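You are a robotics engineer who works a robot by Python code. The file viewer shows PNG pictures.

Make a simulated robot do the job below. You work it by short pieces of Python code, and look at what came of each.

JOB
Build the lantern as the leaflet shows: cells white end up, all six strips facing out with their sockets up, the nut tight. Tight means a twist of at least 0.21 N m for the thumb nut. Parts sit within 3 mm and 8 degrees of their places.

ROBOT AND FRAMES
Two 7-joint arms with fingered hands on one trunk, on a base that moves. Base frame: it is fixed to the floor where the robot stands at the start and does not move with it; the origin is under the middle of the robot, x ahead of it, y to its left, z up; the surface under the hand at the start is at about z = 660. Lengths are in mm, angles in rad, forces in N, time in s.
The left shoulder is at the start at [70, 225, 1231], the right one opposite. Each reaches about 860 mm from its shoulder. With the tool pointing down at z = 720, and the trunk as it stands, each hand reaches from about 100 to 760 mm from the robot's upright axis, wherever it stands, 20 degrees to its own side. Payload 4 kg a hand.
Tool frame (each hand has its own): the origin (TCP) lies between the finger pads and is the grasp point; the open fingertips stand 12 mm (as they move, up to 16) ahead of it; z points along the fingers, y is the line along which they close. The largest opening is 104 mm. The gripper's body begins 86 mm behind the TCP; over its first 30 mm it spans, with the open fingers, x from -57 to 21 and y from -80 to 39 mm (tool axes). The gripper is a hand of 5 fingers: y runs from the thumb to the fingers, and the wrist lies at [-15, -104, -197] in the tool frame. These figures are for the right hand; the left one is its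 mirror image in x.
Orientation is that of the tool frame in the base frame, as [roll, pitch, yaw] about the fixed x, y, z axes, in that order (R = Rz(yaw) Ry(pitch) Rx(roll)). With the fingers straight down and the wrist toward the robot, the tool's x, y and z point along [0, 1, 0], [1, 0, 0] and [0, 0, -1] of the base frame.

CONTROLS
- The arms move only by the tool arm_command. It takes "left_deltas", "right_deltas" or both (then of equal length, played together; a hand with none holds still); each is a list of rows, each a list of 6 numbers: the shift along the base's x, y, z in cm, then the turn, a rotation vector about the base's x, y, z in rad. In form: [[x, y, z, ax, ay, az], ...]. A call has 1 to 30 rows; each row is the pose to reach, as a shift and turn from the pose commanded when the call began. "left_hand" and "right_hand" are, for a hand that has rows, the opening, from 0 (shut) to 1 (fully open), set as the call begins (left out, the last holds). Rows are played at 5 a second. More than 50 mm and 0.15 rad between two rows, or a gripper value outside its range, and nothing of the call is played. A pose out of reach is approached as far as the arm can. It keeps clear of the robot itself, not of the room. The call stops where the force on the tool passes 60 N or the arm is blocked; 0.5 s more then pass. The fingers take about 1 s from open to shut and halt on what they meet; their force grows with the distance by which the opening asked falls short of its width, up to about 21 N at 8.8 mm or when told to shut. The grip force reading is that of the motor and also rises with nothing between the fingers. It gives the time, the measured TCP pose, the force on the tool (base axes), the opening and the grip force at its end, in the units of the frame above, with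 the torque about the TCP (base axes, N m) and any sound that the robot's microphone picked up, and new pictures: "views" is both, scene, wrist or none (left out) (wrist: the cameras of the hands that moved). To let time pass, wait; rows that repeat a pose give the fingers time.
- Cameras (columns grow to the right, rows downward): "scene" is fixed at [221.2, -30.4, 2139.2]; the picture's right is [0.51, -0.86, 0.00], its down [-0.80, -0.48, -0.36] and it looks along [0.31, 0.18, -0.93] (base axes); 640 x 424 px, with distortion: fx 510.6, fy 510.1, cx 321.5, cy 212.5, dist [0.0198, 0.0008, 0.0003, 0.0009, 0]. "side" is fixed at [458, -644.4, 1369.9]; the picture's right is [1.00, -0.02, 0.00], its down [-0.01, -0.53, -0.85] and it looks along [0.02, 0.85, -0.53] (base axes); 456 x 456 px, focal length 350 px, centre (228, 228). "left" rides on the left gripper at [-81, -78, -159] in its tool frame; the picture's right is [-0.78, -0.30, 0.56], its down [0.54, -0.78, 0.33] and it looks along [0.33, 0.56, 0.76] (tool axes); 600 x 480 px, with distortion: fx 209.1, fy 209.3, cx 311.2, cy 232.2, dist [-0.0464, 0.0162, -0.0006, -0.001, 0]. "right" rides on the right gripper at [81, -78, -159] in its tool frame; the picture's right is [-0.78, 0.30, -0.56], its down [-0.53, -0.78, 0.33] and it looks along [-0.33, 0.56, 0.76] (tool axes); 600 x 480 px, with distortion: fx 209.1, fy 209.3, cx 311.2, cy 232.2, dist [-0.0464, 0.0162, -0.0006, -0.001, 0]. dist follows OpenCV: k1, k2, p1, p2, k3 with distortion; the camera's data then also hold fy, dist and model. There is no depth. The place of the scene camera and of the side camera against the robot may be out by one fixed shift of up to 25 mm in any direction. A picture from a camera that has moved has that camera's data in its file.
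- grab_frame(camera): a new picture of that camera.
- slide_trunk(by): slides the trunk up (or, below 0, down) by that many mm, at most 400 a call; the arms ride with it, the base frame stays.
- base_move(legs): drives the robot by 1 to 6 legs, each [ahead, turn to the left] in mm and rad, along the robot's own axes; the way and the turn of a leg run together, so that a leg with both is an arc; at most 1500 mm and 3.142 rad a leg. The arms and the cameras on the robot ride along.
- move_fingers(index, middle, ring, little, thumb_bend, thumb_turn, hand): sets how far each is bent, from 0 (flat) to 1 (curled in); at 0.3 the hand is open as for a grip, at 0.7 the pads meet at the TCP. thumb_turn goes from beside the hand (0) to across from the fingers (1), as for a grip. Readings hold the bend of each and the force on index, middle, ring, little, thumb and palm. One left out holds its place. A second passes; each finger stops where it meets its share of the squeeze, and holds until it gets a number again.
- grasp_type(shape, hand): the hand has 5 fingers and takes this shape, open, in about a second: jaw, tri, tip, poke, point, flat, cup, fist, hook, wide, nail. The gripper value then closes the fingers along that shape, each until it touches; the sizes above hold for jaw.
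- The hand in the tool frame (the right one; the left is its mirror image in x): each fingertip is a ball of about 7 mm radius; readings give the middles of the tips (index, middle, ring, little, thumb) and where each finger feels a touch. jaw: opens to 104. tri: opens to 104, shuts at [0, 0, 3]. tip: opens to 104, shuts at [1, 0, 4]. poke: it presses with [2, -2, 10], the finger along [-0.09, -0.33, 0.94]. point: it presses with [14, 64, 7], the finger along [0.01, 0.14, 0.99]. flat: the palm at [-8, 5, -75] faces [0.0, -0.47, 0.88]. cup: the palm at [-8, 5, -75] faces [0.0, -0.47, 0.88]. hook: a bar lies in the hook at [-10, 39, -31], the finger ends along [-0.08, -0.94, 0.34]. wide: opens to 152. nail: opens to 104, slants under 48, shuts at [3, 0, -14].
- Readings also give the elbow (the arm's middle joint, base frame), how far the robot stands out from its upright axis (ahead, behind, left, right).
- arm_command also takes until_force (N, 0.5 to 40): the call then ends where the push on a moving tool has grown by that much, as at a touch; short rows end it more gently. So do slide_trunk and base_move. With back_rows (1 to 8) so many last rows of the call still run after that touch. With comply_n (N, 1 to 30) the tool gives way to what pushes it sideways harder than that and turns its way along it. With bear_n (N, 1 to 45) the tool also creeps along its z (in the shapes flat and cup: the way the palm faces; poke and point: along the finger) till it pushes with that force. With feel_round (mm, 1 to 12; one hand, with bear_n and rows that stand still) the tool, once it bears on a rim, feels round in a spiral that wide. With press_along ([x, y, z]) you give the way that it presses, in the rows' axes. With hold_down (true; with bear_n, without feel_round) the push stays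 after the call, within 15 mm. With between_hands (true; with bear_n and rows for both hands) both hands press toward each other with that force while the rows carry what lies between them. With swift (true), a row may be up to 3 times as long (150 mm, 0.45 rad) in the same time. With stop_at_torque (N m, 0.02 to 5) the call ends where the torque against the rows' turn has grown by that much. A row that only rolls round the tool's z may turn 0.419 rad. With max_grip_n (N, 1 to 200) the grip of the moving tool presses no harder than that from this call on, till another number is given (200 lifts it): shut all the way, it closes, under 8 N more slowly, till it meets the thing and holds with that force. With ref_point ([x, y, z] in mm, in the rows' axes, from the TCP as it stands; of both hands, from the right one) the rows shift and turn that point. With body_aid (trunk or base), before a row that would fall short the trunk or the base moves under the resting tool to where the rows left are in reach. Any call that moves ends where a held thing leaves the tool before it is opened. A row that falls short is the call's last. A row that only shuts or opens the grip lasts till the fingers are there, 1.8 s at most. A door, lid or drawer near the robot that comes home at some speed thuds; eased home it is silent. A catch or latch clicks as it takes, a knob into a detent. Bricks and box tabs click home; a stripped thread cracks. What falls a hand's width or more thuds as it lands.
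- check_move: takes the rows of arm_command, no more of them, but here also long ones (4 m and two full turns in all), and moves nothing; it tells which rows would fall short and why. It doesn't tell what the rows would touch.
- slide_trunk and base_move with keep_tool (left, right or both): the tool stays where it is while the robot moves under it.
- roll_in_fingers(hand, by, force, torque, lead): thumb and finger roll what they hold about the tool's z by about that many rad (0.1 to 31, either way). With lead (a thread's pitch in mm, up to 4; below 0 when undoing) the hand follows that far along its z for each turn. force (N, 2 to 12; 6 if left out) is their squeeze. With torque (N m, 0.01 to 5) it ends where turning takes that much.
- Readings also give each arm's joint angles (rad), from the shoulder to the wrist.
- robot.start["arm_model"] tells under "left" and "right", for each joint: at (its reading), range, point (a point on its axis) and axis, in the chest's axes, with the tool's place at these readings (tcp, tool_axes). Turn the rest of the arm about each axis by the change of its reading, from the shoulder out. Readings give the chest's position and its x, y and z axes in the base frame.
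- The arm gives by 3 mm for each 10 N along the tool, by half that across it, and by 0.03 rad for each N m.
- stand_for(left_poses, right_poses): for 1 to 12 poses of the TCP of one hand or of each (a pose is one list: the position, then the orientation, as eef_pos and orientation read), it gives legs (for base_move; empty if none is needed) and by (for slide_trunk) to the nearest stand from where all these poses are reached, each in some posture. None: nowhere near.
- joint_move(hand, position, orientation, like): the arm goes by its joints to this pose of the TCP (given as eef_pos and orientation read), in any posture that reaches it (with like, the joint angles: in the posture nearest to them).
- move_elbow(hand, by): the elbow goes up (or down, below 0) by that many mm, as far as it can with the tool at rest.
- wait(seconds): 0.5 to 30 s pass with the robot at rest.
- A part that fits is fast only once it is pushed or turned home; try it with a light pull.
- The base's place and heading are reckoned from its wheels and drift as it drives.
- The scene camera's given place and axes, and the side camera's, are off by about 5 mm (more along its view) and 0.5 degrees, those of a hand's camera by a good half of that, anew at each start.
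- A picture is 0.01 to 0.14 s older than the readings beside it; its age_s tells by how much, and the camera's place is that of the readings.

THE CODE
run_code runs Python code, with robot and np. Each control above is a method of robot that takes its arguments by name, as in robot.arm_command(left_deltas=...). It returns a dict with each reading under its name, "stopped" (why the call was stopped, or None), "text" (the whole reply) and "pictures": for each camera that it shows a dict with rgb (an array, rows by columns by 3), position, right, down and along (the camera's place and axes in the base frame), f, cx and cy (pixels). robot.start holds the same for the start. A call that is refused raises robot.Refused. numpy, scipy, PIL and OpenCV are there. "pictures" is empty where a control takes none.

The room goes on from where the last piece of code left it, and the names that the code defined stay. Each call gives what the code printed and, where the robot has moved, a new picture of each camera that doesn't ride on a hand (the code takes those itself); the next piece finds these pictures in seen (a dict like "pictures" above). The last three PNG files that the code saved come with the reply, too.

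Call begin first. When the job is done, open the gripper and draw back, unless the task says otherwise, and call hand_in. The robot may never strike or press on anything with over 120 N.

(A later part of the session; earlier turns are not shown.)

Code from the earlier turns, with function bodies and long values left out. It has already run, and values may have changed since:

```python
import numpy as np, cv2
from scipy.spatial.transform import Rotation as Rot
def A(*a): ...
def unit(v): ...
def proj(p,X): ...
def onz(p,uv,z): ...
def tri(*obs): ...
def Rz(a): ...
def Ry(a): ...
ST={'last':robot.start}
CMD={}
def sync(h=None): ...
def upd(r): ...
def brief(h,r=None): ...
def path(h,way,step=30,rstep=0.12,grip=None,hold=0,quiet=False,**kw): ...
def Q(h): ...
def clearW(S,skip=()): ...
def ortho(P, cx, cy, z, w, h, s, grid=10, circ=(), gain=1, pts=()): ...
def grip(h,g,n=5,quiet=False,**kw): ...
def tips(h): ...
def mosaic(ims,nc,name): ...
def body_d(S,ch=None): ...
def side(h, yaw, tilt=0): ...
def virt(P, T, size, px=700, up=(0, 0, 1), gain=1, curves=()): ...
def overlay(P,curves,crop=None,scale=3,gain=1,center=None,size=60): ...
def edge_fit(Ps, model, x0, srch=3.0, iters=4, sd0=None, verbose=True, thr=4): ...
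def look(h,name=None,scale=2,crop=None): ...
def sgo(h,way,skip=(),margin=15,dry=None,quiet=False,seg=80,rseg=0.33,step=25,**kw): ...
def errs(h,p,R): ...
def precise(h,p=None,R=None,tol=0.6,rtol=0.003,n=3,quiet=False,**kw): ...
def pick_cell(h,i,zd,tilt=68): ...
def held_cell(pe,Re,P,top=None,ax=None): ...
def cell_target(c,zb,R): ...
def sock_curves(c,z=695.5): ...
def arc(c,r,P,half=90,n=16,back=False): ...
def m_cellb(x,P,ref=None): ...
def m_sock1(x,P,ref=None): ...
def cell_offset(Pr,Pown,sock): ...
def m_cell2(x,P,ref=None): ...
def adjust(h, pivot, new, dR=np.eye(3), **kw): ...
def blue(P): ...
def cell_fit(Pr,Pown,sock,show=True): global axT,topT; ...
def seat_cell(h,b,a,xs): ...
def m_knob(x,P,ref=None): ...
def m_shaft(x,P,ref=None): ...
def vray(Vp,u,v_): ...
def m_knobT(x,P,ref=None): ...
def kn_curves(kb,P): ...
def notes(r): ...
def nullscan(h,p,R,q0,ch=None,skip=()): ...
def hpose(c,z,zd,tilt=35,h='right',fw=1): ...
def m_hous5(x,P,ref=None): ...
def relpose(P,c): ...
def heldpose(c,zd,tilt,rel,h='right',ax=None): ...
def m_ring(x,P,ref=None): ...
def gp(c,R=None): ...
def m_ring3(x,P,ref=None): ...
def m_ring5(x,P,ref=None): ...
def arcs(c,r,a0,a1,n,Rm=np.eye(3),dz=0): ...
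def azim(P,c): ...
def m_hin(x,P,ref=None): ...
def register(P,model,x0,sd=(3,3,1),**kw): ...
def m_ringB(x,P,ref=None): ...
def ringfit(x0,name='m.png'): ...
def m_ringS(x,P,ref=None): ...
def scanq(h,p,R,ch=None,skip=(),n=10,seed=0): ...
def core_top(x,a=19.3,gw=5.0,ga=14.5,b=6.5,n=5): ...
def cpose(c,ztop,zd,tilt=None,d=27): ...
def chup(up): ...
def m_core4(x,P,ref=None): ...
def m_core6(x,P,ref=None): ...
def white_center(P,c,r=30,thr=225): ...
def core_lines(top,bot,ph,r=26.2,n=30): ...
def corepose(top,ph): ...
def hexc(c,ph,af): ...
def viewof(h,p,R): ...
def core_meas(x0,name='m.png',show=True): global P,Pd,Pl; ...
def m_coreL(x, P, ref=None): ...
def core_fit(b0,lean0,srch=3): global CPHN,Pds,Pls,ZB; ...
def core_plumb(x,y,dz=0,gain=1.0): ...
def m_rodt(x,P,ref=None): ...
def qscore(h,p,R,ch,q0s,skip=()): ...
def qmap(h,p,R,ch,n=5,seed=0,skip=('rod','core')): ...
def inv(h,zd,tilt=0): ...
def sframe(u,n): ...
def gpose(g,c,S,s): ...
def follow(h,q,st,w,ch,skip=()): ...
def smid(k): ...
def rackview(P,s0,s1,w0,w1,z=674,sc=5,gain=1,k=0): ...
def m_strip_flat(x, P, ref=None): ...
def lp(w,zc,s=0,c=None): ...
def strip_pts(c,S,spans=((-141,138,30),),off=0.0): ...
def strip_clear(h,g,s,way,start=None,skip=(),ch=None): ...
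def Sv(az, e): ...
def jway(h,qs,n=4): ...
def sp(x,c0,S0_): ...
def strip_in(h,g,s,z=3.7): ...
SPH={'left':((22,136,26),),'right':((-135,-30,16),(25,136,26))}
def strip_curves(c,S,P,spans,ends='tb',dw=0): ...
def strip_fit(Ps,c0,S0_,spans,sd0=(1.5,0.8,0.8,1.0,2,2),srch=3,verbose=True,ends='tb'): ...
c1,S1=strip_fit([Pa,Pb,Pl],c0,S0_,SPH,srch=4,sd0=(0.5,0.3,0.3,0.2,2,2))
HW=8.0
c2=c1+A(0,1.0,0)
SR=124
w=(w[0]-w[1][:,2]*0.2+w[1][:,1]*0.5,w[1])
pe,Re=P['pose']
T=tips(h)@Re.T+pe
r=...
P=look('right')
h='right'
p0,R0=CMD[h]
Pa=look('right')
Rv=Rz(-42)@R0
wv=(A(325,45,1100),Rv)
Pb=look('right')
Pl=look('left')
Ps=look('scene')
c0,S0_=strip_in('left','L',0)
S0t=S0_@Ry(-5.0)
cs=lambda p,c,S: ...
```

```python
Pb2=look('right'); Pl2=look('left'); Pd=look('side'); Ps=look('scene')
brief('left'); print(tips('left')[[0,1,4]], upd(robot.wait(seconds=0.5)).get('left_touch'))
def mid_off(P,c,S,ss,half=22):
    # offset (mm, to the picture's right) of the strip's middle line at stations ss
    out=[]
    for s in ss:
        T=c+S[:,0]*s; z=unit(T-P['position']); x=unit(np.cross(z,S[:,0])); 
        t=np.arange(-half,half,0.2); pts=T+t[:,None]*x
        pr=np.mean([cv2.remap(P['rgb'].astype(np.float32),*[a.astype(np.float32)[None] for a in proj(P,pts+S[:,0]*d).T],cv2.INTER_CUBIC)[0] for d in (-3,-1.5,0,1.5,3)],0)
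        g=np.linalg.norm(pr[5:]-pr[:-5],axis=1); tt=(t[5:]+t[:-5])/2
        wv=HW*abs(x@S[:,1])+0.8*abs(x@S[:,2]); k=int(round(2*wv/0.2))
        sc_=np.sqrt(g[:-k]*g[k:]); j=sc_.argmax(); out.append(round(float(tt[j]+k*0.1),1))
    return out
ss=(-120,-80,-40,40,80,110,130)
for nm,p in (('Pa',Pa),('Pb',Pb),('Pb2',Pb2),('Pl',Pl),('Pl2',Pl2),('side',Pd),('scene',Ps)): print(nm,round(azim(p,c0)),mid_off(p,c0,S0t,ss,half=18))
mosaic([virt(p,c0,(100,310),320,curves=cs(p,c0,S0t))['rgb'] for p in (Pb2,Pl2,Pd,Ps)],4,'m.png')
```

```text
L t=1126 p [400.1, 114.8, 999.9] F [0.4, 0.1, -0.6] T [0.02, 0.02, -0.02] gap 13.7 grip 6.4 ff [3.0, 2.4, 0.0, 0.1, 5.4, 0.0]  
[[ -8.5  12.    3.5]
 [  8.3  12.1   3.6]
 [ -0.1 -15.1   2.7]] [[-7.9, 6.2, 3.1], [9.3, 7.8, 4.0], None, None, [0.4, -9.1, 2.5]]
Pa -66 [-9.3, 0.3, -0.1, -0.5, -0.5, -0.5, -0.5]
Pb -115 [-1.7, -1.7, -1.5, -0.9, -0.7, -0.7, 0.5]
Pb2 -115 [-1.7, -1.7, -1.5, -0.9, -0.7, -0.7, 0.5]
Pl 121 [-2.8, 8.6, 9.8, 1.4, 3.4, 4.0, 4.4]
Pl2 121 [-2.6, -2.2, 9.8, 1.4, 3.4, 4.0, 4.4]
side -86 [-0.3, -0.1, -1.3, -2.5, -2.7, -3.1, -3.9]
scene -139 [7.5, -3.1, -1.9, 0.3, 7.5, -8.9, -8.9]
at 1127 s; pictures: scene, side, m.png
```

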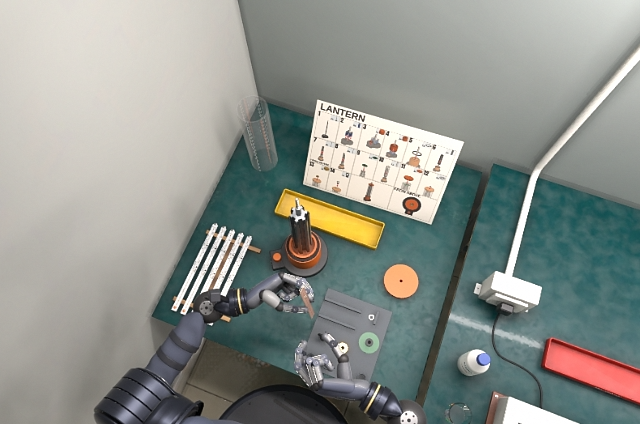

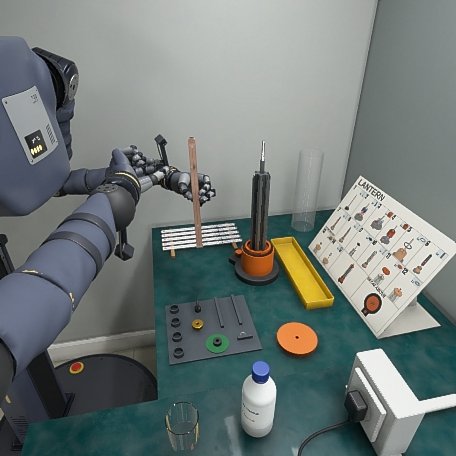

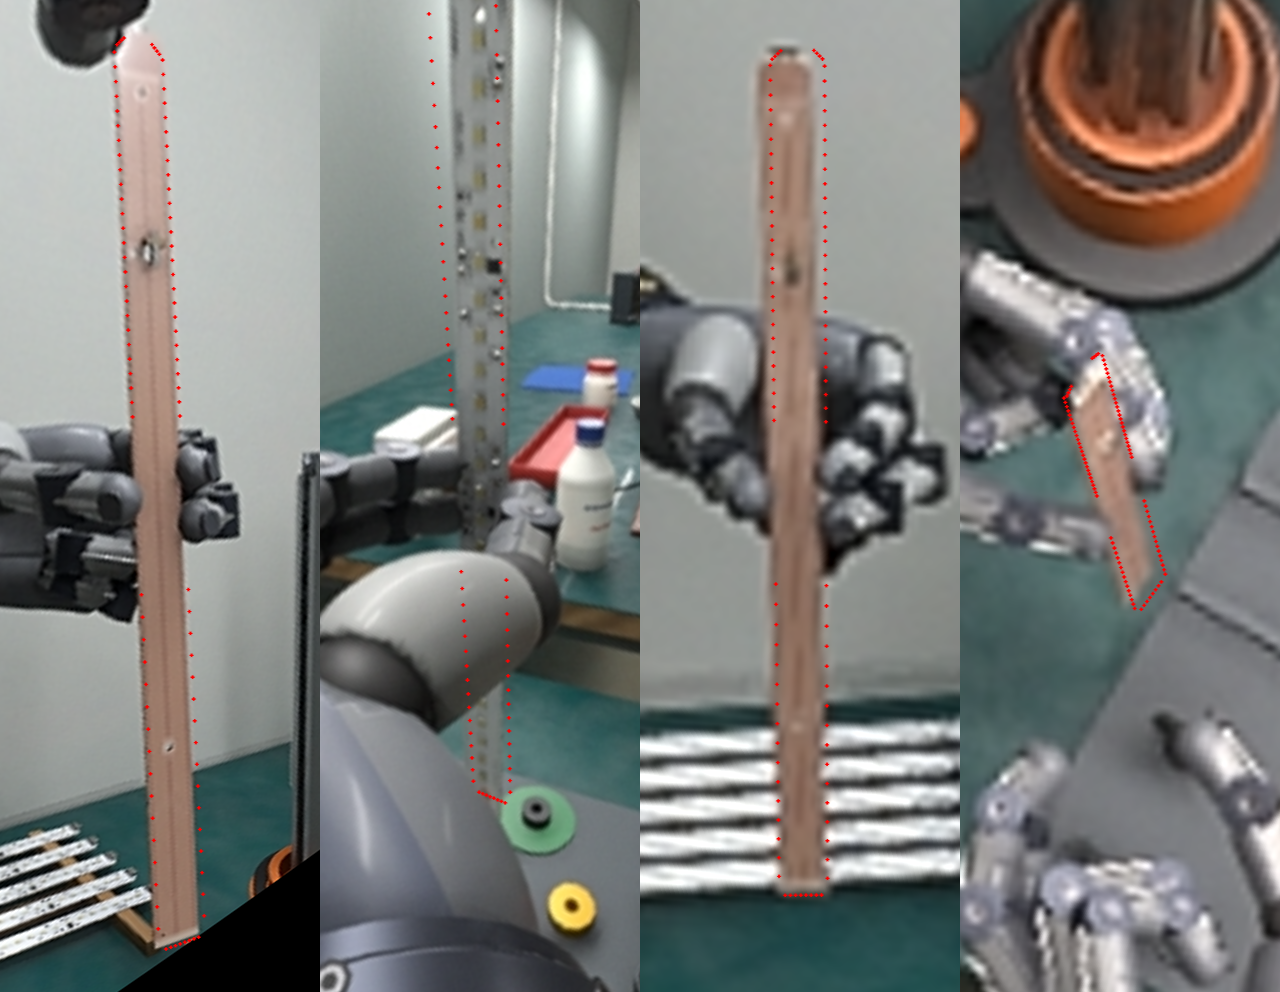

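```python
def strip_fit(Ps,c0,S0_,spans,sd0=(0.5,0.3,0.3,0.1,2,2),srch=3,verbose=True,ends='tb',sdc=None,x0=None):
    Ps=[dict(p,nomask=1,k=i) for i,p in enumerate(Ps)]; n=len(Ps)
    rt=[unit(np.cross(c0-p['position'],S0_[:,0])) for p in Ps]
    def mod(x,P,ref=None):
        c,S=sp(x,c0,S0_); return strip_curves(c+rt[P['k']]*x[6+n+P['k']],S,P,spans[P['h']],ends if P['h']!='side' else '',x[6+P['k']])
    sdc=sdc or [0.5 if p['h'] in ('left','right') else 1.5 for p in Ps]
    x=edge_fit(Ps,mod,np.zeros(6+2*n),sd0=tuple(sd0)+(1.5,)*n+tuple(sdc),srch=srch,verbose=verbose,iters=5)
    c,S=sp(x,c0,S0_); return c,S,x[6+n:]
SPH={'left':((22,136,26),),'right':((-135,-30,16),(25,136,26)),'side':((-60,-30,6),(55,136,20))}
c1,S1,offs=strip_fit([Pb2,Pl2,Pd],c0,S0_@Ry(-3.0)@Rz(0.5),SPH,srch=4)
print(c1,S1[:,0],'top',c1+124*S1[:,0])
for nm,p in (('Pb2',Pb2),('Pl2',Pl2),('side',Pd)): print(nm,mid_off(p,c1,S1,ss,half=16))
mosaic([virt(p,c1+A(0,0,90),(80,140),320,curves=cs(p,c1,S1))['rgb'] for p in (Pb2,Pl2,Pd,Ps)],4,'m.png')
```

```text
fit [ 0.03 -0.49 -0.18 -0.    0.17 -1.3   0.1  -0.25  0.08 -0.73  0.17 -1.46] n 201 med px 0.23
[ 399.426  110.52  1000.128] [-0.024  0.05   0.998] top [ 396.406  116.687 1123.938]
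Pb2 [-0.5, -0.9, -0.9, -0.7, -0.7, -0.9, -0.1]
Pl2 [0.6, -0.2, -3.8, -0.2, 0.6, 0.2, 0.2]
side [-1.7, -1.9, -1.5, -1.5, -1.1, -1.3, -1.5]
at 1127 s; pictures: m.png
```

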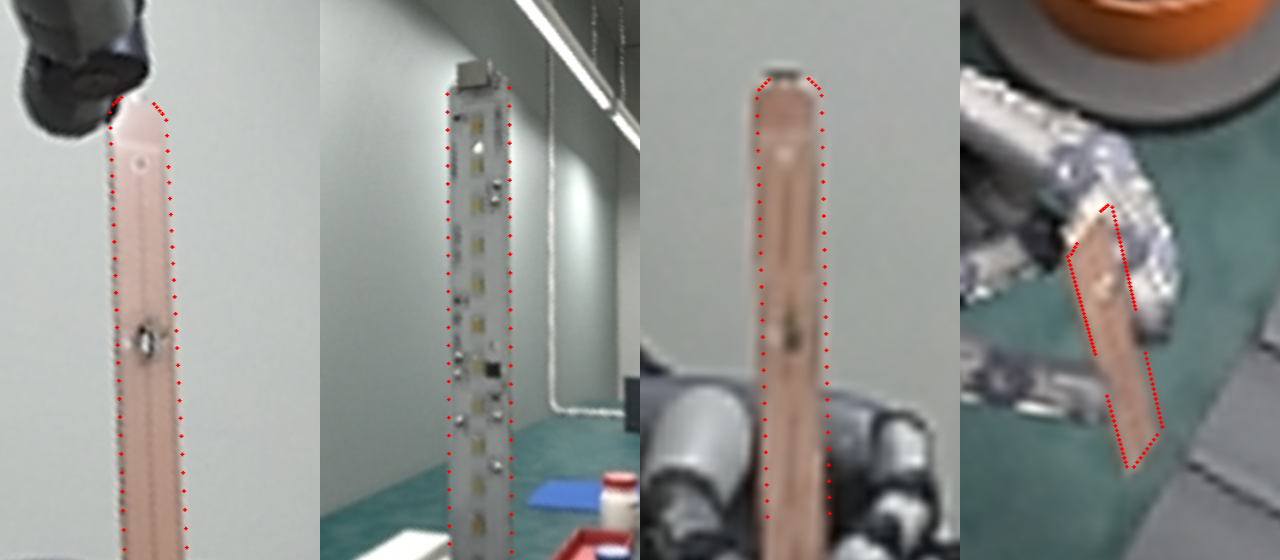

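```python
h='right'
c2=c1+A(-0.3,0.4,0)
w=gpose('I_edge_back',c2,S1,SR); w=(w[0]+w[1][:,2]*0.2+w[1][:,1]*0.5,w[1])
sgo(h,[(A(365,40,1115),Rz(-20)@w[1]),(w[0]-w[1][:,2]*45,w[1])],quiet=True)
precise(h,*w)
P=look('right'); Pl=look('left')
print('R',mid_off(P,c2,S1,(40,80,110),half=14),'L',mid_off(Pl,c2,S1,(40,80,110,130),half=14))
for g in (0.2,0.165):
    r=grip(h,g,n=3,max_grip_n=3); print(tips(h)[[0,1,4]].tolist(),r.get('right_touch'))
P=look('right'); Pl=look('left'); Ps=look('scene')
pe,Re=P['pose']; T=tips(h)@Re.T+pe
mosaic([virt(p,c2+S1[:,0]*120,(70,70),460,curves=cs(p,c2,S1)+[T[0],T[1],T[4]])['rgb'] for p in (P,Pl,Ps)],3,'m.png')
```

```text
precise right 2 [ 395.9  113.8 1124.1] err [-0.45 -0.94 -0.97] [0.29 0.18 0.02]
R [1.5, 2.7, 3.7] L [-2.0, -2.4, -4.0, -5.2]
R t=1134 p [395.1, 112.7, 1122.8] F [0.3, -1.2, -0.3] T [0.0, 0.0, 0.03] gap 22.1 grip 0.2 ff [0.0, 0.0, 0.0, 0.1, 0.0, 0.0]  
[[8.1, 17.4, 3.8], [-8.5, 17.4, 4.3], [-0.1, -18.3, 3.5]] None
R t=1135 p [395.1, 112.7, 1122.8] F [-0.6, -0.7, -0.5] T [0.02, 0.0, 0.03] gap 18.6 grip 0.1 ff [0.0, 0.0, 0.0, 0.1, 0.1, 0.0]  
[[8.2, 15.9, 3.9], [-8.7, 15.0, 4.0], [-1.1, -17.1, 3.5]] None
at 1135 s; pictures: scene, side, m.png
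```

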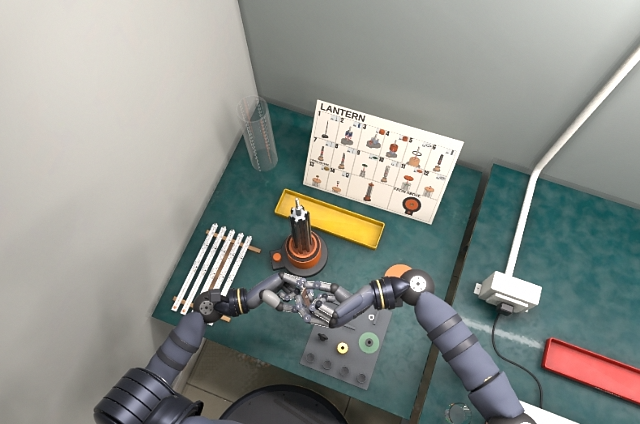

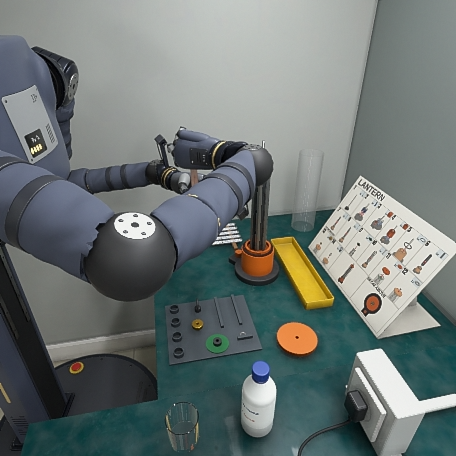

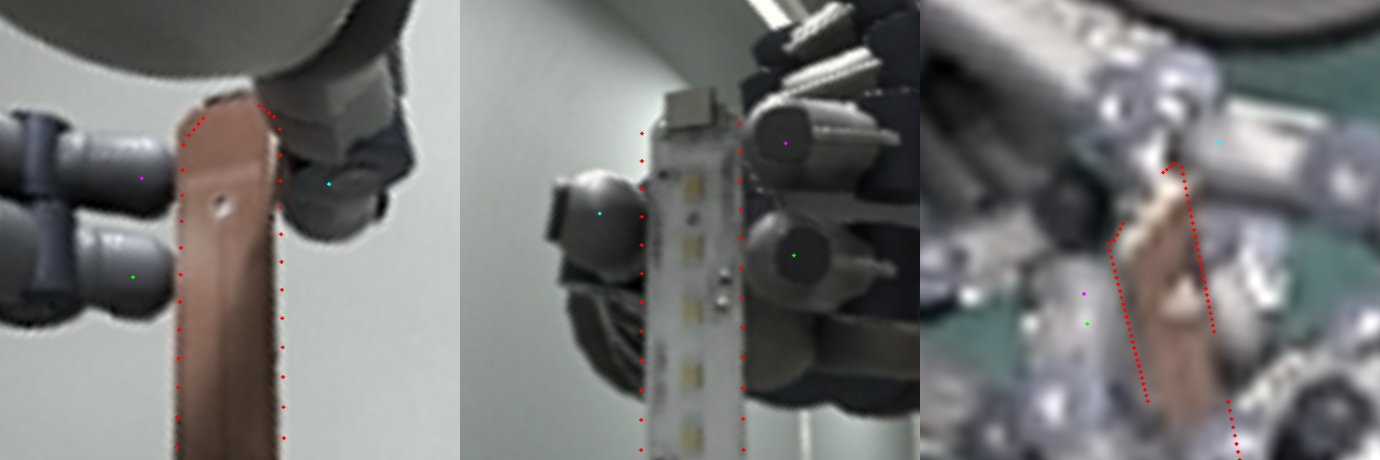

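```python
grip('right',0.34,n=3,quiet=True)
for i in range(12):
    r=upd(robot.wait(seconds=0.5)); Pl=look('left')
    print(round(r['clock'],1),mid_off(Pl,c2,S1,(60,110),half=16),[t[1] for t in np.array(r['left_fingertips'])[[0,1,4]]],r['left_finger forces'][:5],r['left_bend'])
```

```text
1137.1 [7.0, -0.8] [np.float64(11.8), np.float64(12.1), np.float64(-15.5)] [2.8, 2.3, 0.0, 0.1, 5.2] [0.67, 0.66, 1.0, 1.0, 0.65, 1.0]
1137.6 [7.2, -0.8] [np.float64(11.8), np.float64(12.1), np.float64(-15.5)] [2.7, 2.4, 0.0, 0.1, 5.1] [0.67, 0.66, 1.0, 1.0, 0.65, 1.0]
1138.1 [7.2, -0.8] [np.float64(11.8), np.float64(12.1), np.float64(-15.5)] [2.8, 2.4, 0.1, 0.0, 5.0] [0.67, 0.66, 1.0, 1.0, 0.65, 1.0]
1138.7 [7.2, -0.8] [np.float64(11.8), np.float64(12.1), np.float64(-15.5)] [2.8, 2.3, 0.1, 0.0, 5.1] [0.67, 0.66, 1.0, 1.0, 0.65, 1.0]
1139.2 [7.2, -0.8] [np.float64(11.8), np.float64(12.1), np.float64(-15.5)] [2.8, 2.4, 0.0, 0.0, 5.1] [0.67, 0.66, 1.0, 1.0, 0.65, 1.0]
1139.7 [7.2, -0.8] [np.float64(11.8), np.float64(12.1), np.float64(-15.5)] [2.8, 2.5, 0.0, 0.1, 5.2] [0.67, 0.66, 1.0, 1.0, 0.65, 1.0]
1140.2 [7.2, -0.8] [np.float64(11.8), np.float64(12.1), np.float64(-15.5)] [2.8, 2.5, 0.0, 0.1, 5.2] [0.67, 0.66, 1.0, 1.0, 0.65, 1.0]
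1140.7 [7.0, -0.8] [np.float64(11.8), np.float64(12.1), np.float64(-15.5)] [2.8, 2.4, 0.0, 0.0, 5.1] [0.67, 0.66, 1.0, 1.0, 0.65, 1.0]
1141.2 [7.2, -0.8] [np.float64(11.8), np.float64(12.1), np.float64(-15.5)] [2.9, 2.4, 0.1, 0.0, 5.1] [0.67, 0.66, 1.0, 1.0, 0.65, 1.0]
1141.7 [7.0, -0.8] [np.float64(11.8), np.float64(12.1), np.float64(-15.5)] [2.8, 2.3, 0.0, 0.1, 5.1] [0.67, 0.66, 1.0, 1.0, 0.65, 1.0]
1142.2 [7.0, -0.8] [np.float64(11.8), np.float64(12.1), np.float64(-15.5)] [2.8, 2.4, 0.0, 0.0, 5.1] [0.67, 0.66, 1.0, 1.0, 0.65, 1.0]
1142.7 [7.0, -0.8] [np.float64(11.8), np.float64(12.1), np.float64(-15.5)] [2.8, 2.4, 0.0, 0.0, 5.1] [0.67, 0.66, 1.0, 1.0, 0.65, 1.0]
at 1143 s; pictures: scene, side
```

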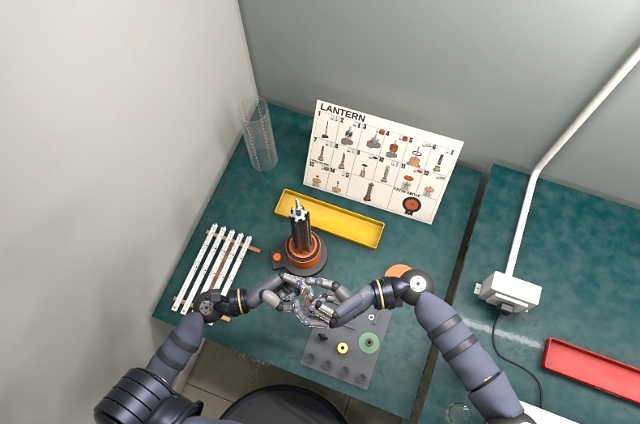

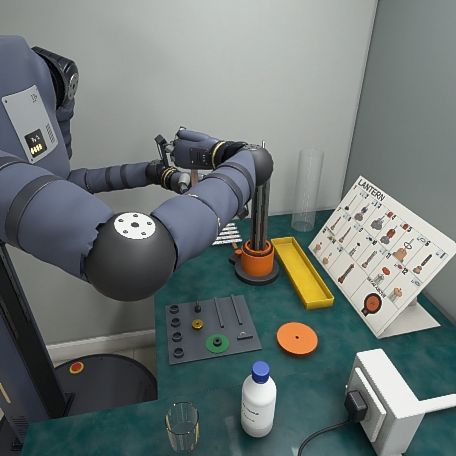

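```python
h='right'; p0,R0=CMD[h]
def lat_fit(P,c,S,spans):
    def mod(x,Pp,ref=None):
        return strip_curves(c+S[:,1]*x[0],S@Rz(x[1]),Pp,spans,'',x[2])
    best=None
    return edge_fit([dict(P,nomask=1)],mod,(0,0,0),sd0=(1,3,0.5),srch=5,iters=6,verbose=False)
for i in range(10):
    r=path(h,[(p0-R0[:,2]*(20 if i%2==0 else 30),R0)],quiet=True,hold=2); Pl=look('left'); P=look('right')
    print(round(r['clock'],1),lat_fit(Pl,c2,S1,((22,136,26),)).round(2),lat_fit(P,c2,S1,((-100,-30,12),(22,110,20),)).round(2),np.array(r['left_fingertips'])[[0,1,4],1],r['left_finger forces'][:5])
```

```text
1143.8 [ 0.75 -0.17 -0.33] [ 0.21 -0.04 -0.28] [ 11.8  12.1 -15.5] [2.7, 2.3, 0.0, 0.1, 5.0]
1144.6 [ 1.27 -0.21 -0.34] [ 0.43  0.11 -0.33] [ 11.8  12.1 -15.5] [2.8, 2.4, 0.0, 0.1, 5.1]
1145.5 [ 0.17 -0.2  -0.36] [ 0.01 -0.05 -0.28] [ 11.8  12.1 -15.5] [2.8, 2.4, 0.0, 0.0, 5.2]
1146.3 [ 0.79 -0.21 -0.37] [-0.09  0.08 -0.3 ] [ 11.8  12.1 -15.5] [2.7, 2.4, 0.1, 0.0, 5.1]
1147.1 [ 0.59 -0.26 -0.38] [-0.3  -0.02 -0.28] [ 11.8  12.1 -15.5] [2.8, 2.4, 0.0, 0.0, 5.1]
1148.1 [ 0.72 -0.28 -0.35] [-0.01  0.02 -0.31] [ 11.8  12.1 -15.5] [2.9, 2.4, 0.1, 0.1, 5.2]
1148.9 [ 0.85  0.86 -0.41] [ 0.44  1.03 -0.26] [ 11.8  13.  -13.6] [3.2, 2.3, 0.1, 0.1, 5.5]
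1149.8 [ 1.36  0.41 -0.36] [ 0.47  0.93 -0.36] [ 13.   13.  -13.6] [2.6, 2.4, 0.0, 0.1, 5.1]
1150.6 [ 0.25 -0.24 -0.33] [-0.6  -0.12 -0.32] [ 12.2  13.  -15. ] [2.7, 2.5, 0.0, 0.0, 5.2]
1151.4 [ 1.18 -0.22 -0.38] [ 1.31 -0.03 -0.31] [ 12.2  13.  -15. ] [2.6, 2.5, 0.0, 0.0, 5.1]
at 1151 s; pictures: scene, side
```

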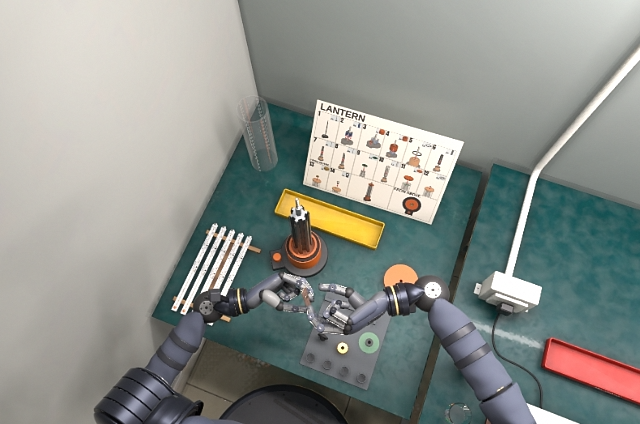

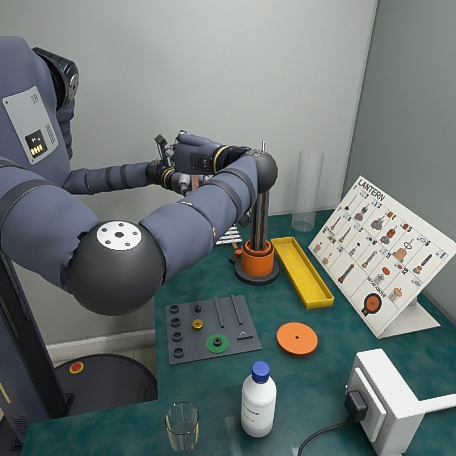

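```python
h='right'
precise(h,*w)
grip(h,0.2,n=2,quiet=True)
Pl=look('left'); print(lat_fit(Pl,c2,S1,((22,110,20),)).round(2))
r=grip(h,0.125,n=4,max_grip_n=3); print(tips(h)[[0,1,4]].tolist(),r.get('right_touch'))
for i in range(3):
    r=upd(robot.wait(seconds=0.5)); print(r.get('right_touch'),r['right_finger forces'])
P=look('right'); Pl=look('left'); Ps=look('scene')
pe,Re=P['pose']; T=tips(h)@Re.T+pe
mosaic([virt(p,c2+S1[:,0]*120,(70,70),460,curves=cs(p,c2,S1)+[T[0],T[1],T[4]])['rgb'] for p in (P,Pl,Ps)],3,'m.png')
```

```text
precise right 2 [ 395.9  113.8 1124.1] err [ 1.47  0.95 -0.64] [-0.24 -0.09 -0.03]
[ 1.34  0.47 -0.52]
R t=1158 p [398.1, 114.7, 1122.6] F [0.5, 0.4, -0.4] T [-0.02, 0.0, -0.04] gap 17.0 grip 2.9 ff [0.7, 0.9, 0.1, 0.0, 1.7, 0.0]  
[[8.1, 14.1, 4.2], [-8.5, 13.5, 2.4], [0.9, -14.2, 2.4]] [[7.3, 8.3, 4.2], [-8.9, 8.2, 4.6], None, None, [0.1, -8.5, 3.6]]
[[7.7, 7.5, 3.7], [-8.5, 7.4, 5.1], None, None, [-0.3, -7.7, 4.0]] [0.7, 0.9, 0.0, 0.0, 1.7, 0.0]
[[8.0, 7.8, 3.8], [-8.2, 8.1, 4.9], None, None, [-0.4, -7.5, 3.9]] [0.7, 0.9, 0.1, 0.1, 1.8, 0.0]
[[8.2, 9.3, 3.9], [-9.5, 8.3, 5.2], None, None, [-0.2, -8.3, 4.5]] [0.7, 0.9, 0.0, 0.0, 1.7, 0.1]
at 1159 s; pictures: scene, side, m.png
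```

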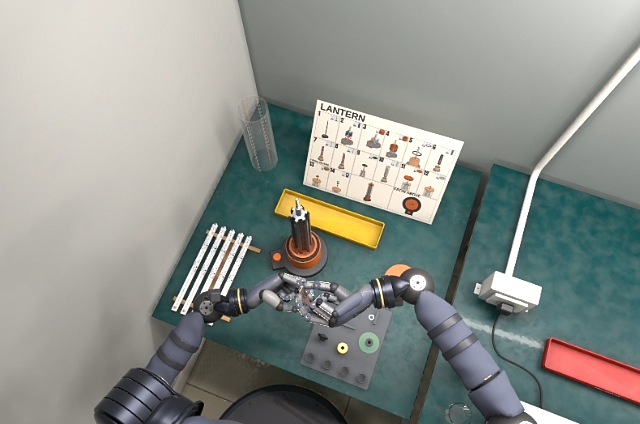

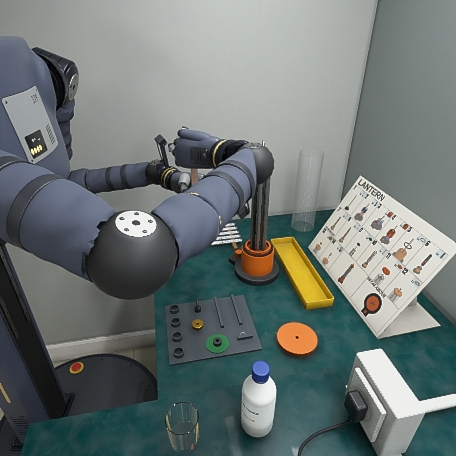

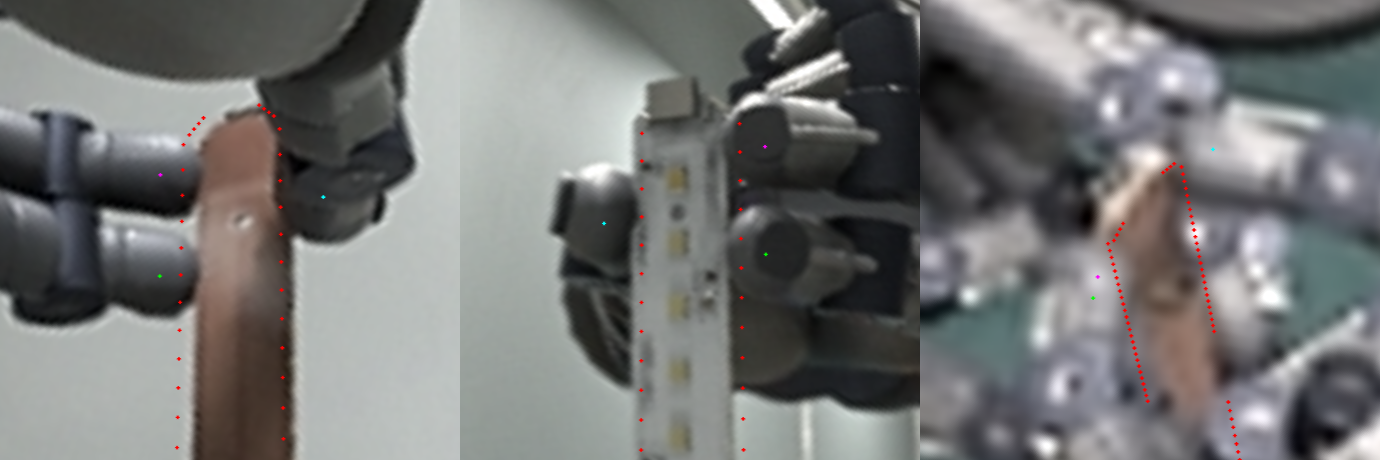

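```python
h='right'
r=grip(h,0.09,n=4,max_grip_n=6); print(tips(h)[[0,1,4]].tolist(),r.get('right_touch'))
tz=[t[2] for t in r['right_touch'] if t]; assert len(tz)==3 and max(tz)<6.3 and min(tz)>1.5
r=grip('left',0.33,n=4); print(r.get('right_touch'),r['right_finger forces'])
sync('left'); p0,R0=CMD['left']
path('left',[(p0-R0[:,2]*45,R0)],step=8)
r=upd(robot.wait(seconds=1)); print(r.get('right_touch'),r['right_finger forces'])
P=look('right'); Pl=look('left'); Pd=look('side')
c0,S0_=strip_in('right','I_edge_back',124,4.2)
mosaic([virt(p,c0,(100,310),320,curves=cs(p,c0,S0_))['rgb'] for p in (P,Pl,Pd)],3,'m.png')
```

```text
R t=1160 p [398.1, 114.7, 1122.6] F [-0.4, -1.0, 0.0] T [-0.03, 0.03, 0.01] gap 16.2 grip 5.5 ff [1.5, 1.7, 0.0, 0.0, 3.3, 0.0]  
[[8.7, 14.1, 2.8], [-8.5, 13.5, 2.4], [-0.3, -13.1, 1.2]] [[8.9, 7.8, 4.5], [-8.5, 8.9, 5.8], None, None, [0.3, -7.8, 5.2]]
L t=1161 p [400.3, 114.8, 999.8] F [0.5, -0.2, 0.1] T [0.02, 0.01, -0.02] gap 32.2 grip 0.1 ff [0.1, 0.0, 0.0, 0.0, 0.1, 0.1] STOP: stopped in row 1 (right hand): the held thing left the tool; the commanded pose is now the measured one SOUND ['thud']
None [0.0, 0.0, 0.1, 0.1, 0.0, 0.0]
L t=1163 p [397.4, 158.9, 1000.6] F [-0.8, 0.9, -0.5] T [0.01, 0.03, 0.0] gap 33.7 grip 0.1 ff [0.0, 0.0, 0.1, 0.0, 0.0, 0.0]  SOUND ['thud, thud']
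None [0.0, 0.0, 0.0, 0.0, 0.0, 0.0]
at 1164 s; pictures: scene, side, m.png
```

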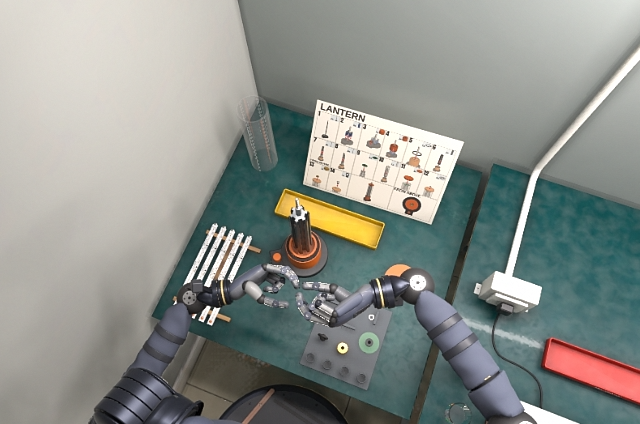

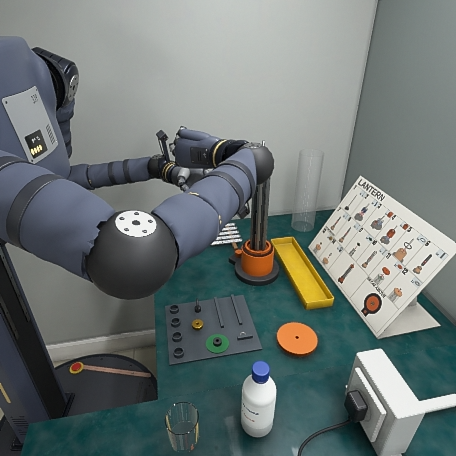

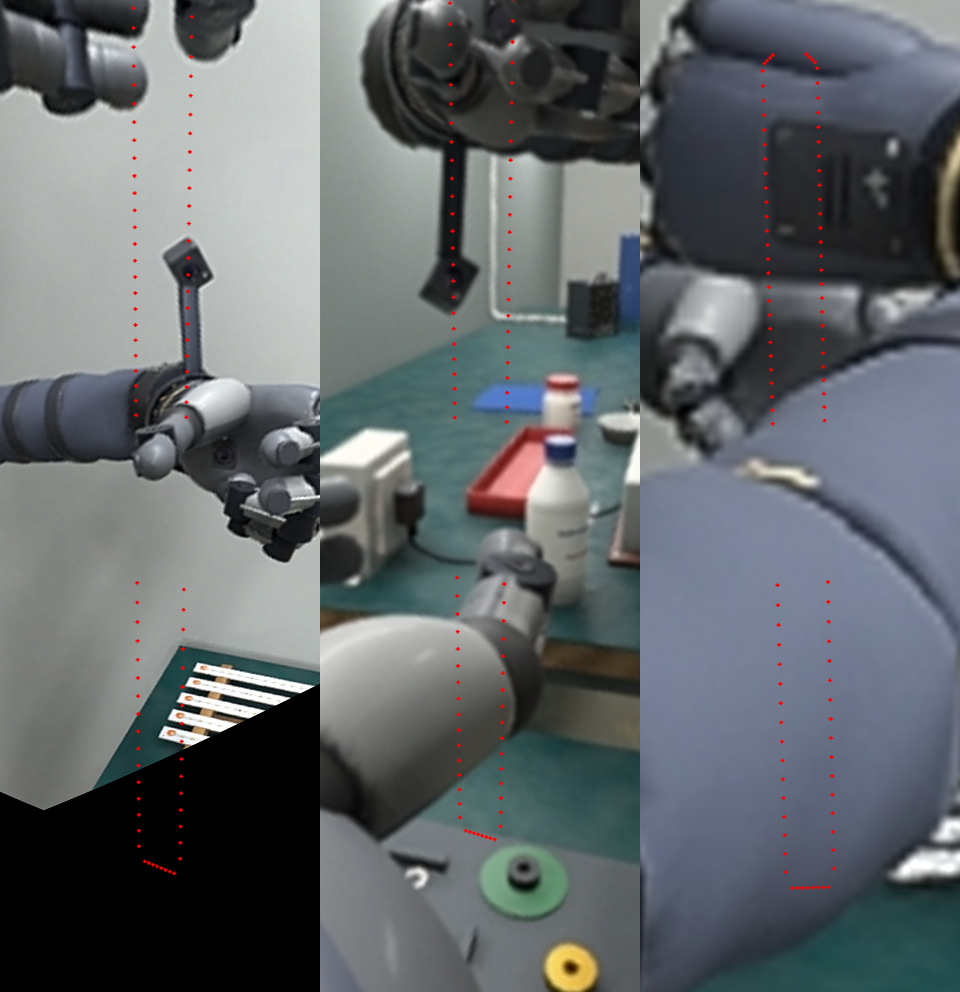

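```python
Ps=look('scene'); Pd=look('side')
a=overlay(Ps,[],crop=(180,330,400,424),scale=6,gain=1.4); b=overlay(Pd,[],crop=(0,320,220,414),scale=6,gain=1.4)
mosaic([a,b],1,'m.png')
mosaic([ortho(Ps,420,30,670,260,260,3.5,grid=20)],1,'m2.png')
print(ST['last']['stands out'],ST['last']['trunk travel left (down, up)'],ST['last']['robot x, y, heading'])
print(robot.start['text'][:3000])
```

```text
[571.0, 270.0, 404.0, 412.0] [-744.0, 196.0] [0.1, -0.2, -0.0]
clock: 0.0
left_eef_pos: [419.6, 439.8, 951.5]
left_orientation: [-3.141, 0.0, 1.571]
left_ft_force: [0.4, -0.3, -0.5]
left_wrist_torque: [0.03, -0.03, 0.02]
left_finger_gap: 103.6
left_finger_force: 0.0
left_shape: jaw
left_bend: [0.3, 0.3, 0.3, 0.3, 0.3, 0.97]
left_finger forces: [0.1, 0.0, 0.0, 0.1, 0.1, 0.0]
left_fingertips: [[-6.1, 58.5, 2.7], [10.7, 58.7, 4.0], [28.0, 59.7, -0.5], [42.9, 57.2, -18.7], [-0.3, -58.8, 2.4]]
left_joint angles: [-0.112, 0.653, 0.538, 2.129, 0.819, -1.567, -0.023]
left_elbow: [59.2, 433.9, 975.4]
right_eef_pos: [506.3, 43.7, 1013.1]
right_orientation: [-3.141, 0.0, 1.569]
right_ft_force: [0.1, 0.8, 0.1]
right_wrist_torque: [-0.02, -0.01, 0.0]
right_finger_gap: 103.7
right_finger_force: 0.1
right_shape: jaw
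right_bend: [0.3, 0.3, 0.3, 0.3, 0.3, 0.97]
right_finger forces: [0.1, 0.0, 0.1, 0.1, 0.1, 0.0]
right_fingertips: [[6.4, 58.1, 2.9], [-11.8, 59.3, 4.4], [-27.5, 59.0, 0.7], [-42.3, 57.1, -18.7], [-0.5, -58.9, 2.2]]
right_joint angles: [1.375, 0.225, -1.435, 1.845, -2.382, 1.696, -1.634]
right_elbow: [386.8, -280.2, 1171.7]
trunk travel left (down, up): [-726.0, 214.0]
robot x, y, heading: [0.1, -0.2, -0.0]
stands out: [583.0, 270.0, 513.0, 336.0]
chest position: [0.6, 0.2, 1231.4]
chest axes: [[1.0, 0.0, -0.0002], [0.0, 1.0, -0.0002], [0.0002, 0.0002, 1.0]]
at 1164 s; pictures: m.png, m2.png
```

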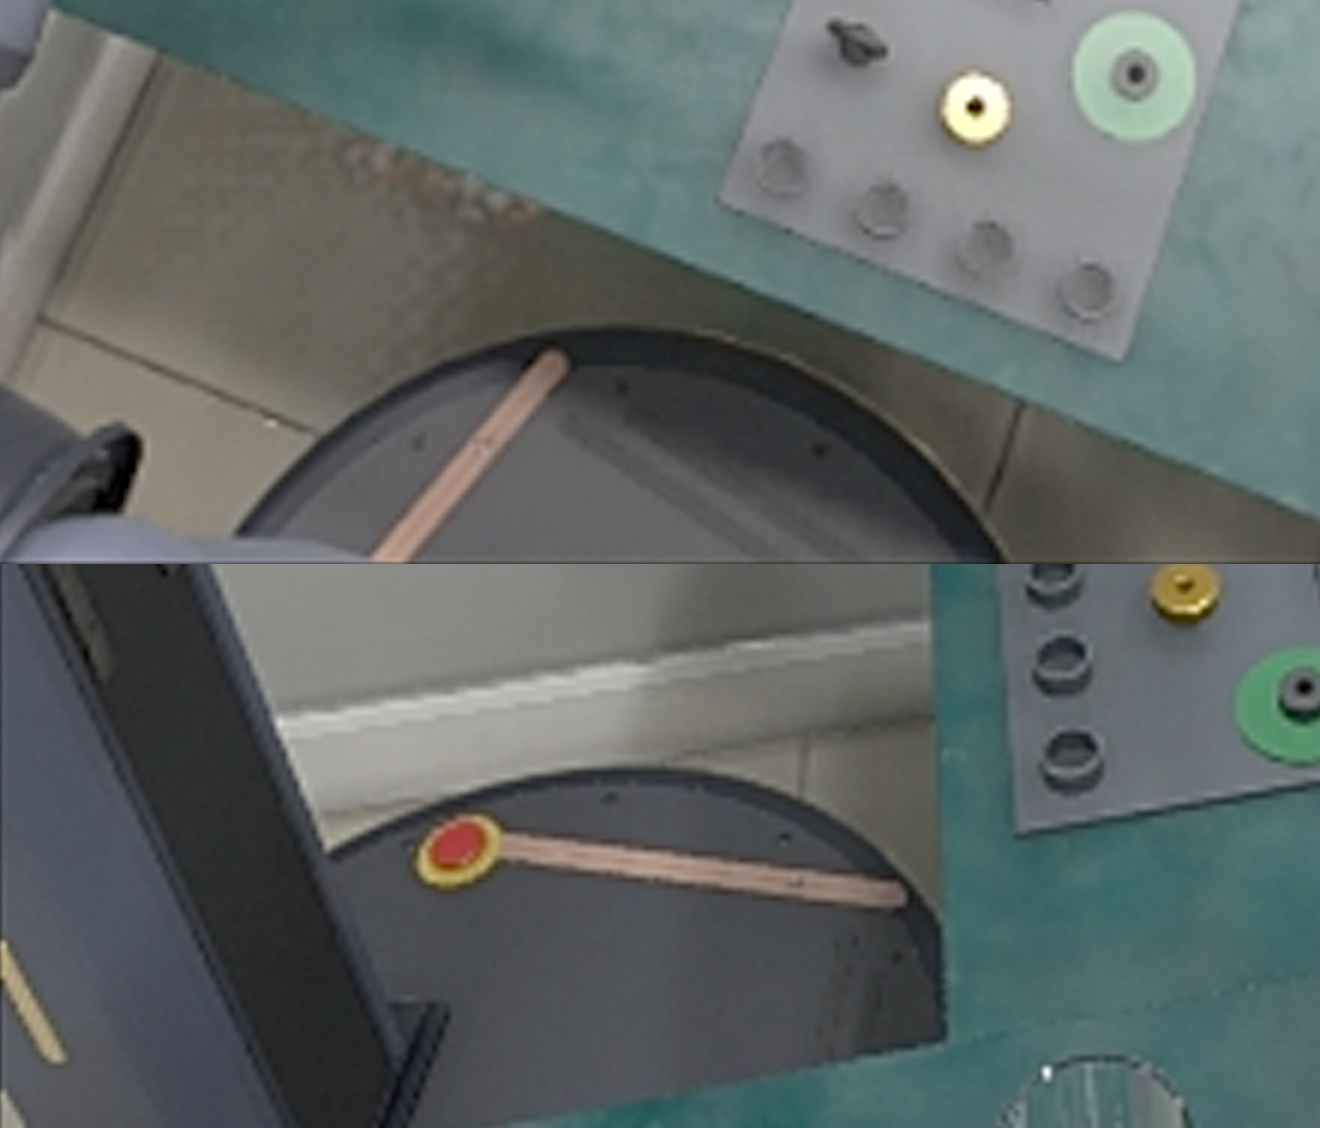

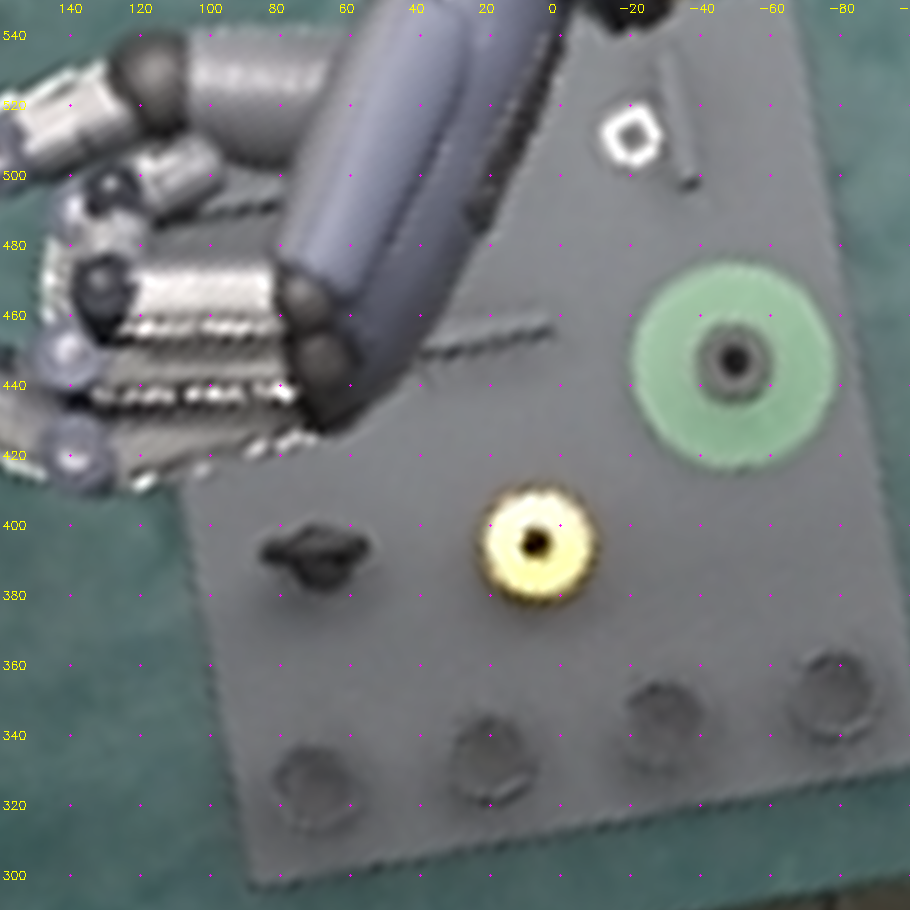

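```python
f=lambda X,Y,x0,y0:(x0+(X-2.5)/6,y0+(Y-2.5)/6)
E1=tri((Ps,f(560,355,180,330)),(Pd,f(907,895-564,0,320))); print(E1)
E2=tri((Ps,f(483,445,180,330)),(Pd,f(797,884-564,0,320))); print(E2)
for nm,a,b in (('screw1',(419,441),(785,836)),('screw2',(622,386),(898,957))):
    print(nm,tri((Ps,f(*a,180,330)),(Pd,f(b[0],b[1]-564,0,320))))
z=E2[0][2]
print('near end',onz(Pd,f(503,848-564,0,320),z),'button',onz(Pd,f(460,852-564,0,320),z))
print('rim',[onz(Ps,f(x,y,180,330),z).round() for x,y in ((240,530),(420,375),(630,327),(850,385),(995,545))])
print('table edge',[onz(Ps,f(x,y,180,330),660).round() for x,y in ((60,15),(640,258),(1300,512))])
mosaic([ortho(Pd,60,40,z,560,560,1.7,grid=50,gain=1.4)],1,'m.png')
import dis
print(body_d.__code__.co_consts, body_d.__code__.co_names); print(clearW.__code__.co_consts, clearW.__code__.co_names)
```

```text
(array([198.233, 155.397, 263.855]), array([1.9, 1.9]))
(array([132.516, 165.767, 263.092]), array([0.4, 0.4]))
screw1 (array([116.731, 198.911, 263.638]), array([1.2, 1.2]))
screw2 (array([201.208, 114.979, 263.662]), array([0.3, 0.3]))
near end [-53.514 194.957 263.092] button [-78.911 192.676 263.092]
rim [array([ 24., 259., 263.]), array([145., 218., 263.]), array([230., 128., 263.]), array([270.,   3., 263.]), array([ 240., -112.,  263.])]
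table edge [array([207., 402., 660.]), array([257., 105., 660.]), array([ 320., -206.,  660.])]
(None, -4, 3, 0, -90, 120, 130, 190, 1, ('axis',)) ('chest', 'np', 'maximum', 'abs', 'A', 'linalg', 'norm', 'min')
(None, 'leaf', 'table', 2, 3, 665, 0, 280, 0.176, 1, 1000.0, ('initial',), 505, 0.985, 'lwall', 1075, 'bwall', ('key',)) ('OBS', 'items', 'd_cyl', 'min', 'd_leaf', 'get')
at 1164 s; pictures: m.png
```

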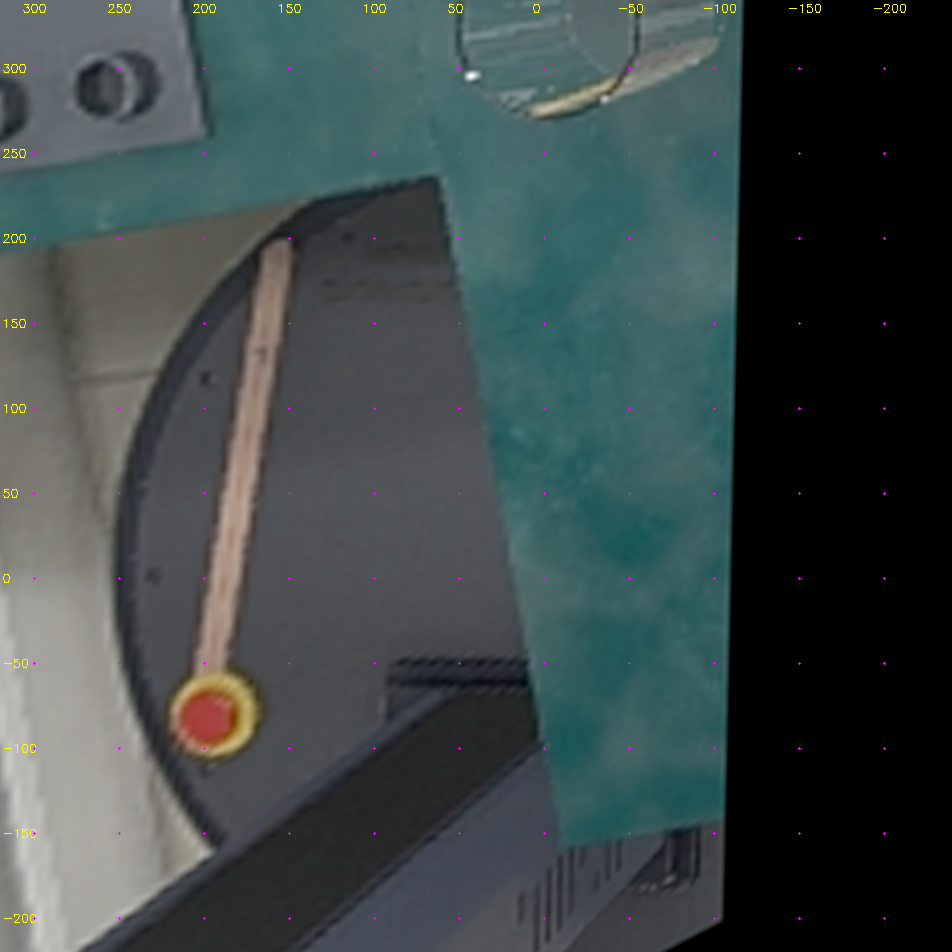

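```python
def sf(h,p,R):
    rp=Rot.from_matrix(R).as_euler('xyz').tolist()
    r=robot.stand_for(**{h+'_poses':[list(map(float,p))+rp]})
    return {k:r[k] for k in r if k in ('legs','by','text')}
for zd in (-9,171):
  for z in (340,300,275):
    print(zd,z,sf('left',(150,163,z),side('left',zd,90)))
def cm(h,p,R):
    p0,R0=CMD[h]; row=list(((A(p)-p0)/10).round(2))+list(Rot.from_matrix(R@R0.T).as_rotvec().round(4))
    return robot.check_move(**{h+'_deltas':[[float(v) for v in row]]})['text']
for z in (340,300,275,265):
    print(z,cm('left',(150,163,z),side('left',171,90)))
```

```text
-9 340 {'text': 'legs: []\nby: -300.0', 'legs': [], 'by': -300.0}
-9 300 {'text': 'legs: []\nby: -300.0', 'legs': [], 'by': -300.0}
-9 275 {'text': 'legs: [[0.0, 0.785], [-106.1, 0.0], [0.0, -0.785]]\nby: -300.0', 'legs': [[0.0, 0.785], [-106.1, 0.0], [0.0, -0.785]], 'by': -300.0}
171 340 {'text': 'legs: []\nby: -300.0', 'legs': [], 'by': -300.0}
171 300 {'text': 'legs: []\nby: -300.0', 'legs': [], 'by': -300.0}
171 275 {'text': 'legs: [[0.0, 0.785], [-106.1, 0.0], [0.0, -0.785]]\nby: -400.0', 'legs': [[0.0, 0.785], [-106.1, 0.0], [0.0, -0.785]], 'by': -400.0}
340 left hand would fall short: row 1 (row 1: joint 4 at its end (1 is at the shoulder); short by 159.0 mm and 0.506 rad; the last pose is in reach with the trunk moved by -150.0 mm; with body_aid the robot looks for a place from which the rows are in reach)
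left fingertips at the last pose, as now bent (base frame): [[137.0, 140.0, 336.0], [154.0, 136.0, 336.0], [175.0, 165.0, 395.0], [187.0, 165.0, 402.0], [154.0, 187.0, 337.0]]
300 left hand would fall short: row 1 (row 1: the arm is stretched; short by 234.0 mm and 0.698 rad; the last pose is in reach with the trunk moved by -200.0 mm; with body_aid the robot looks for a place from which the rows are in reach)
left fingertips at the last pose, as now bent (base frame): [[137.0, 140.0, 296.0], [154.0, 136.0, 296.0], [175.0, 165.0, 355.0], [187.0, 165.0, 362.0], [154.0, 187.0, 297.0]]
275 left hand would fall short: row 1 (row 1: the arm is stretched; short by 276.0 mm and 0.803 rad; no clear posture reaches the last pose from here; it does with the base -200.0 mm ahead and 0.0 to the left and the trunk moved by -300.0; with body_aid the robot looks for a place from which the rows are in reach)
left fingertips at the last pose, as now bent (base frame): [[137.0, 140.0, 271.0], [154.0, 136.0, 271.0], [175.0, 165.0, 330.0], [187.0, 165.0, 337.0], [154.0, 187.0, 272.0]]
265 left hand would fall short: row 1 (row 1: joint 4 at its end (1 is at the shoulder); short by 292.0 mm and 0.838 rad; no clear posture reaches the last pose from here; it does with the base -200.0 mm ahead and 0.0 to the left and the trunk moved by -300.0; with body_aid the robot looks for a place from which the rows are in reach)
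left fingertips at the last pose, as now bent (base frame): [[137.0, 140.0, 261.0], [154.0, 136.0, 261.0], [175.0, 165.0, 320.0], [187.0, 165.0, 327.0], [154.0, 187.0, 262.0]]
at 1164 s; pictures: scene, side
```

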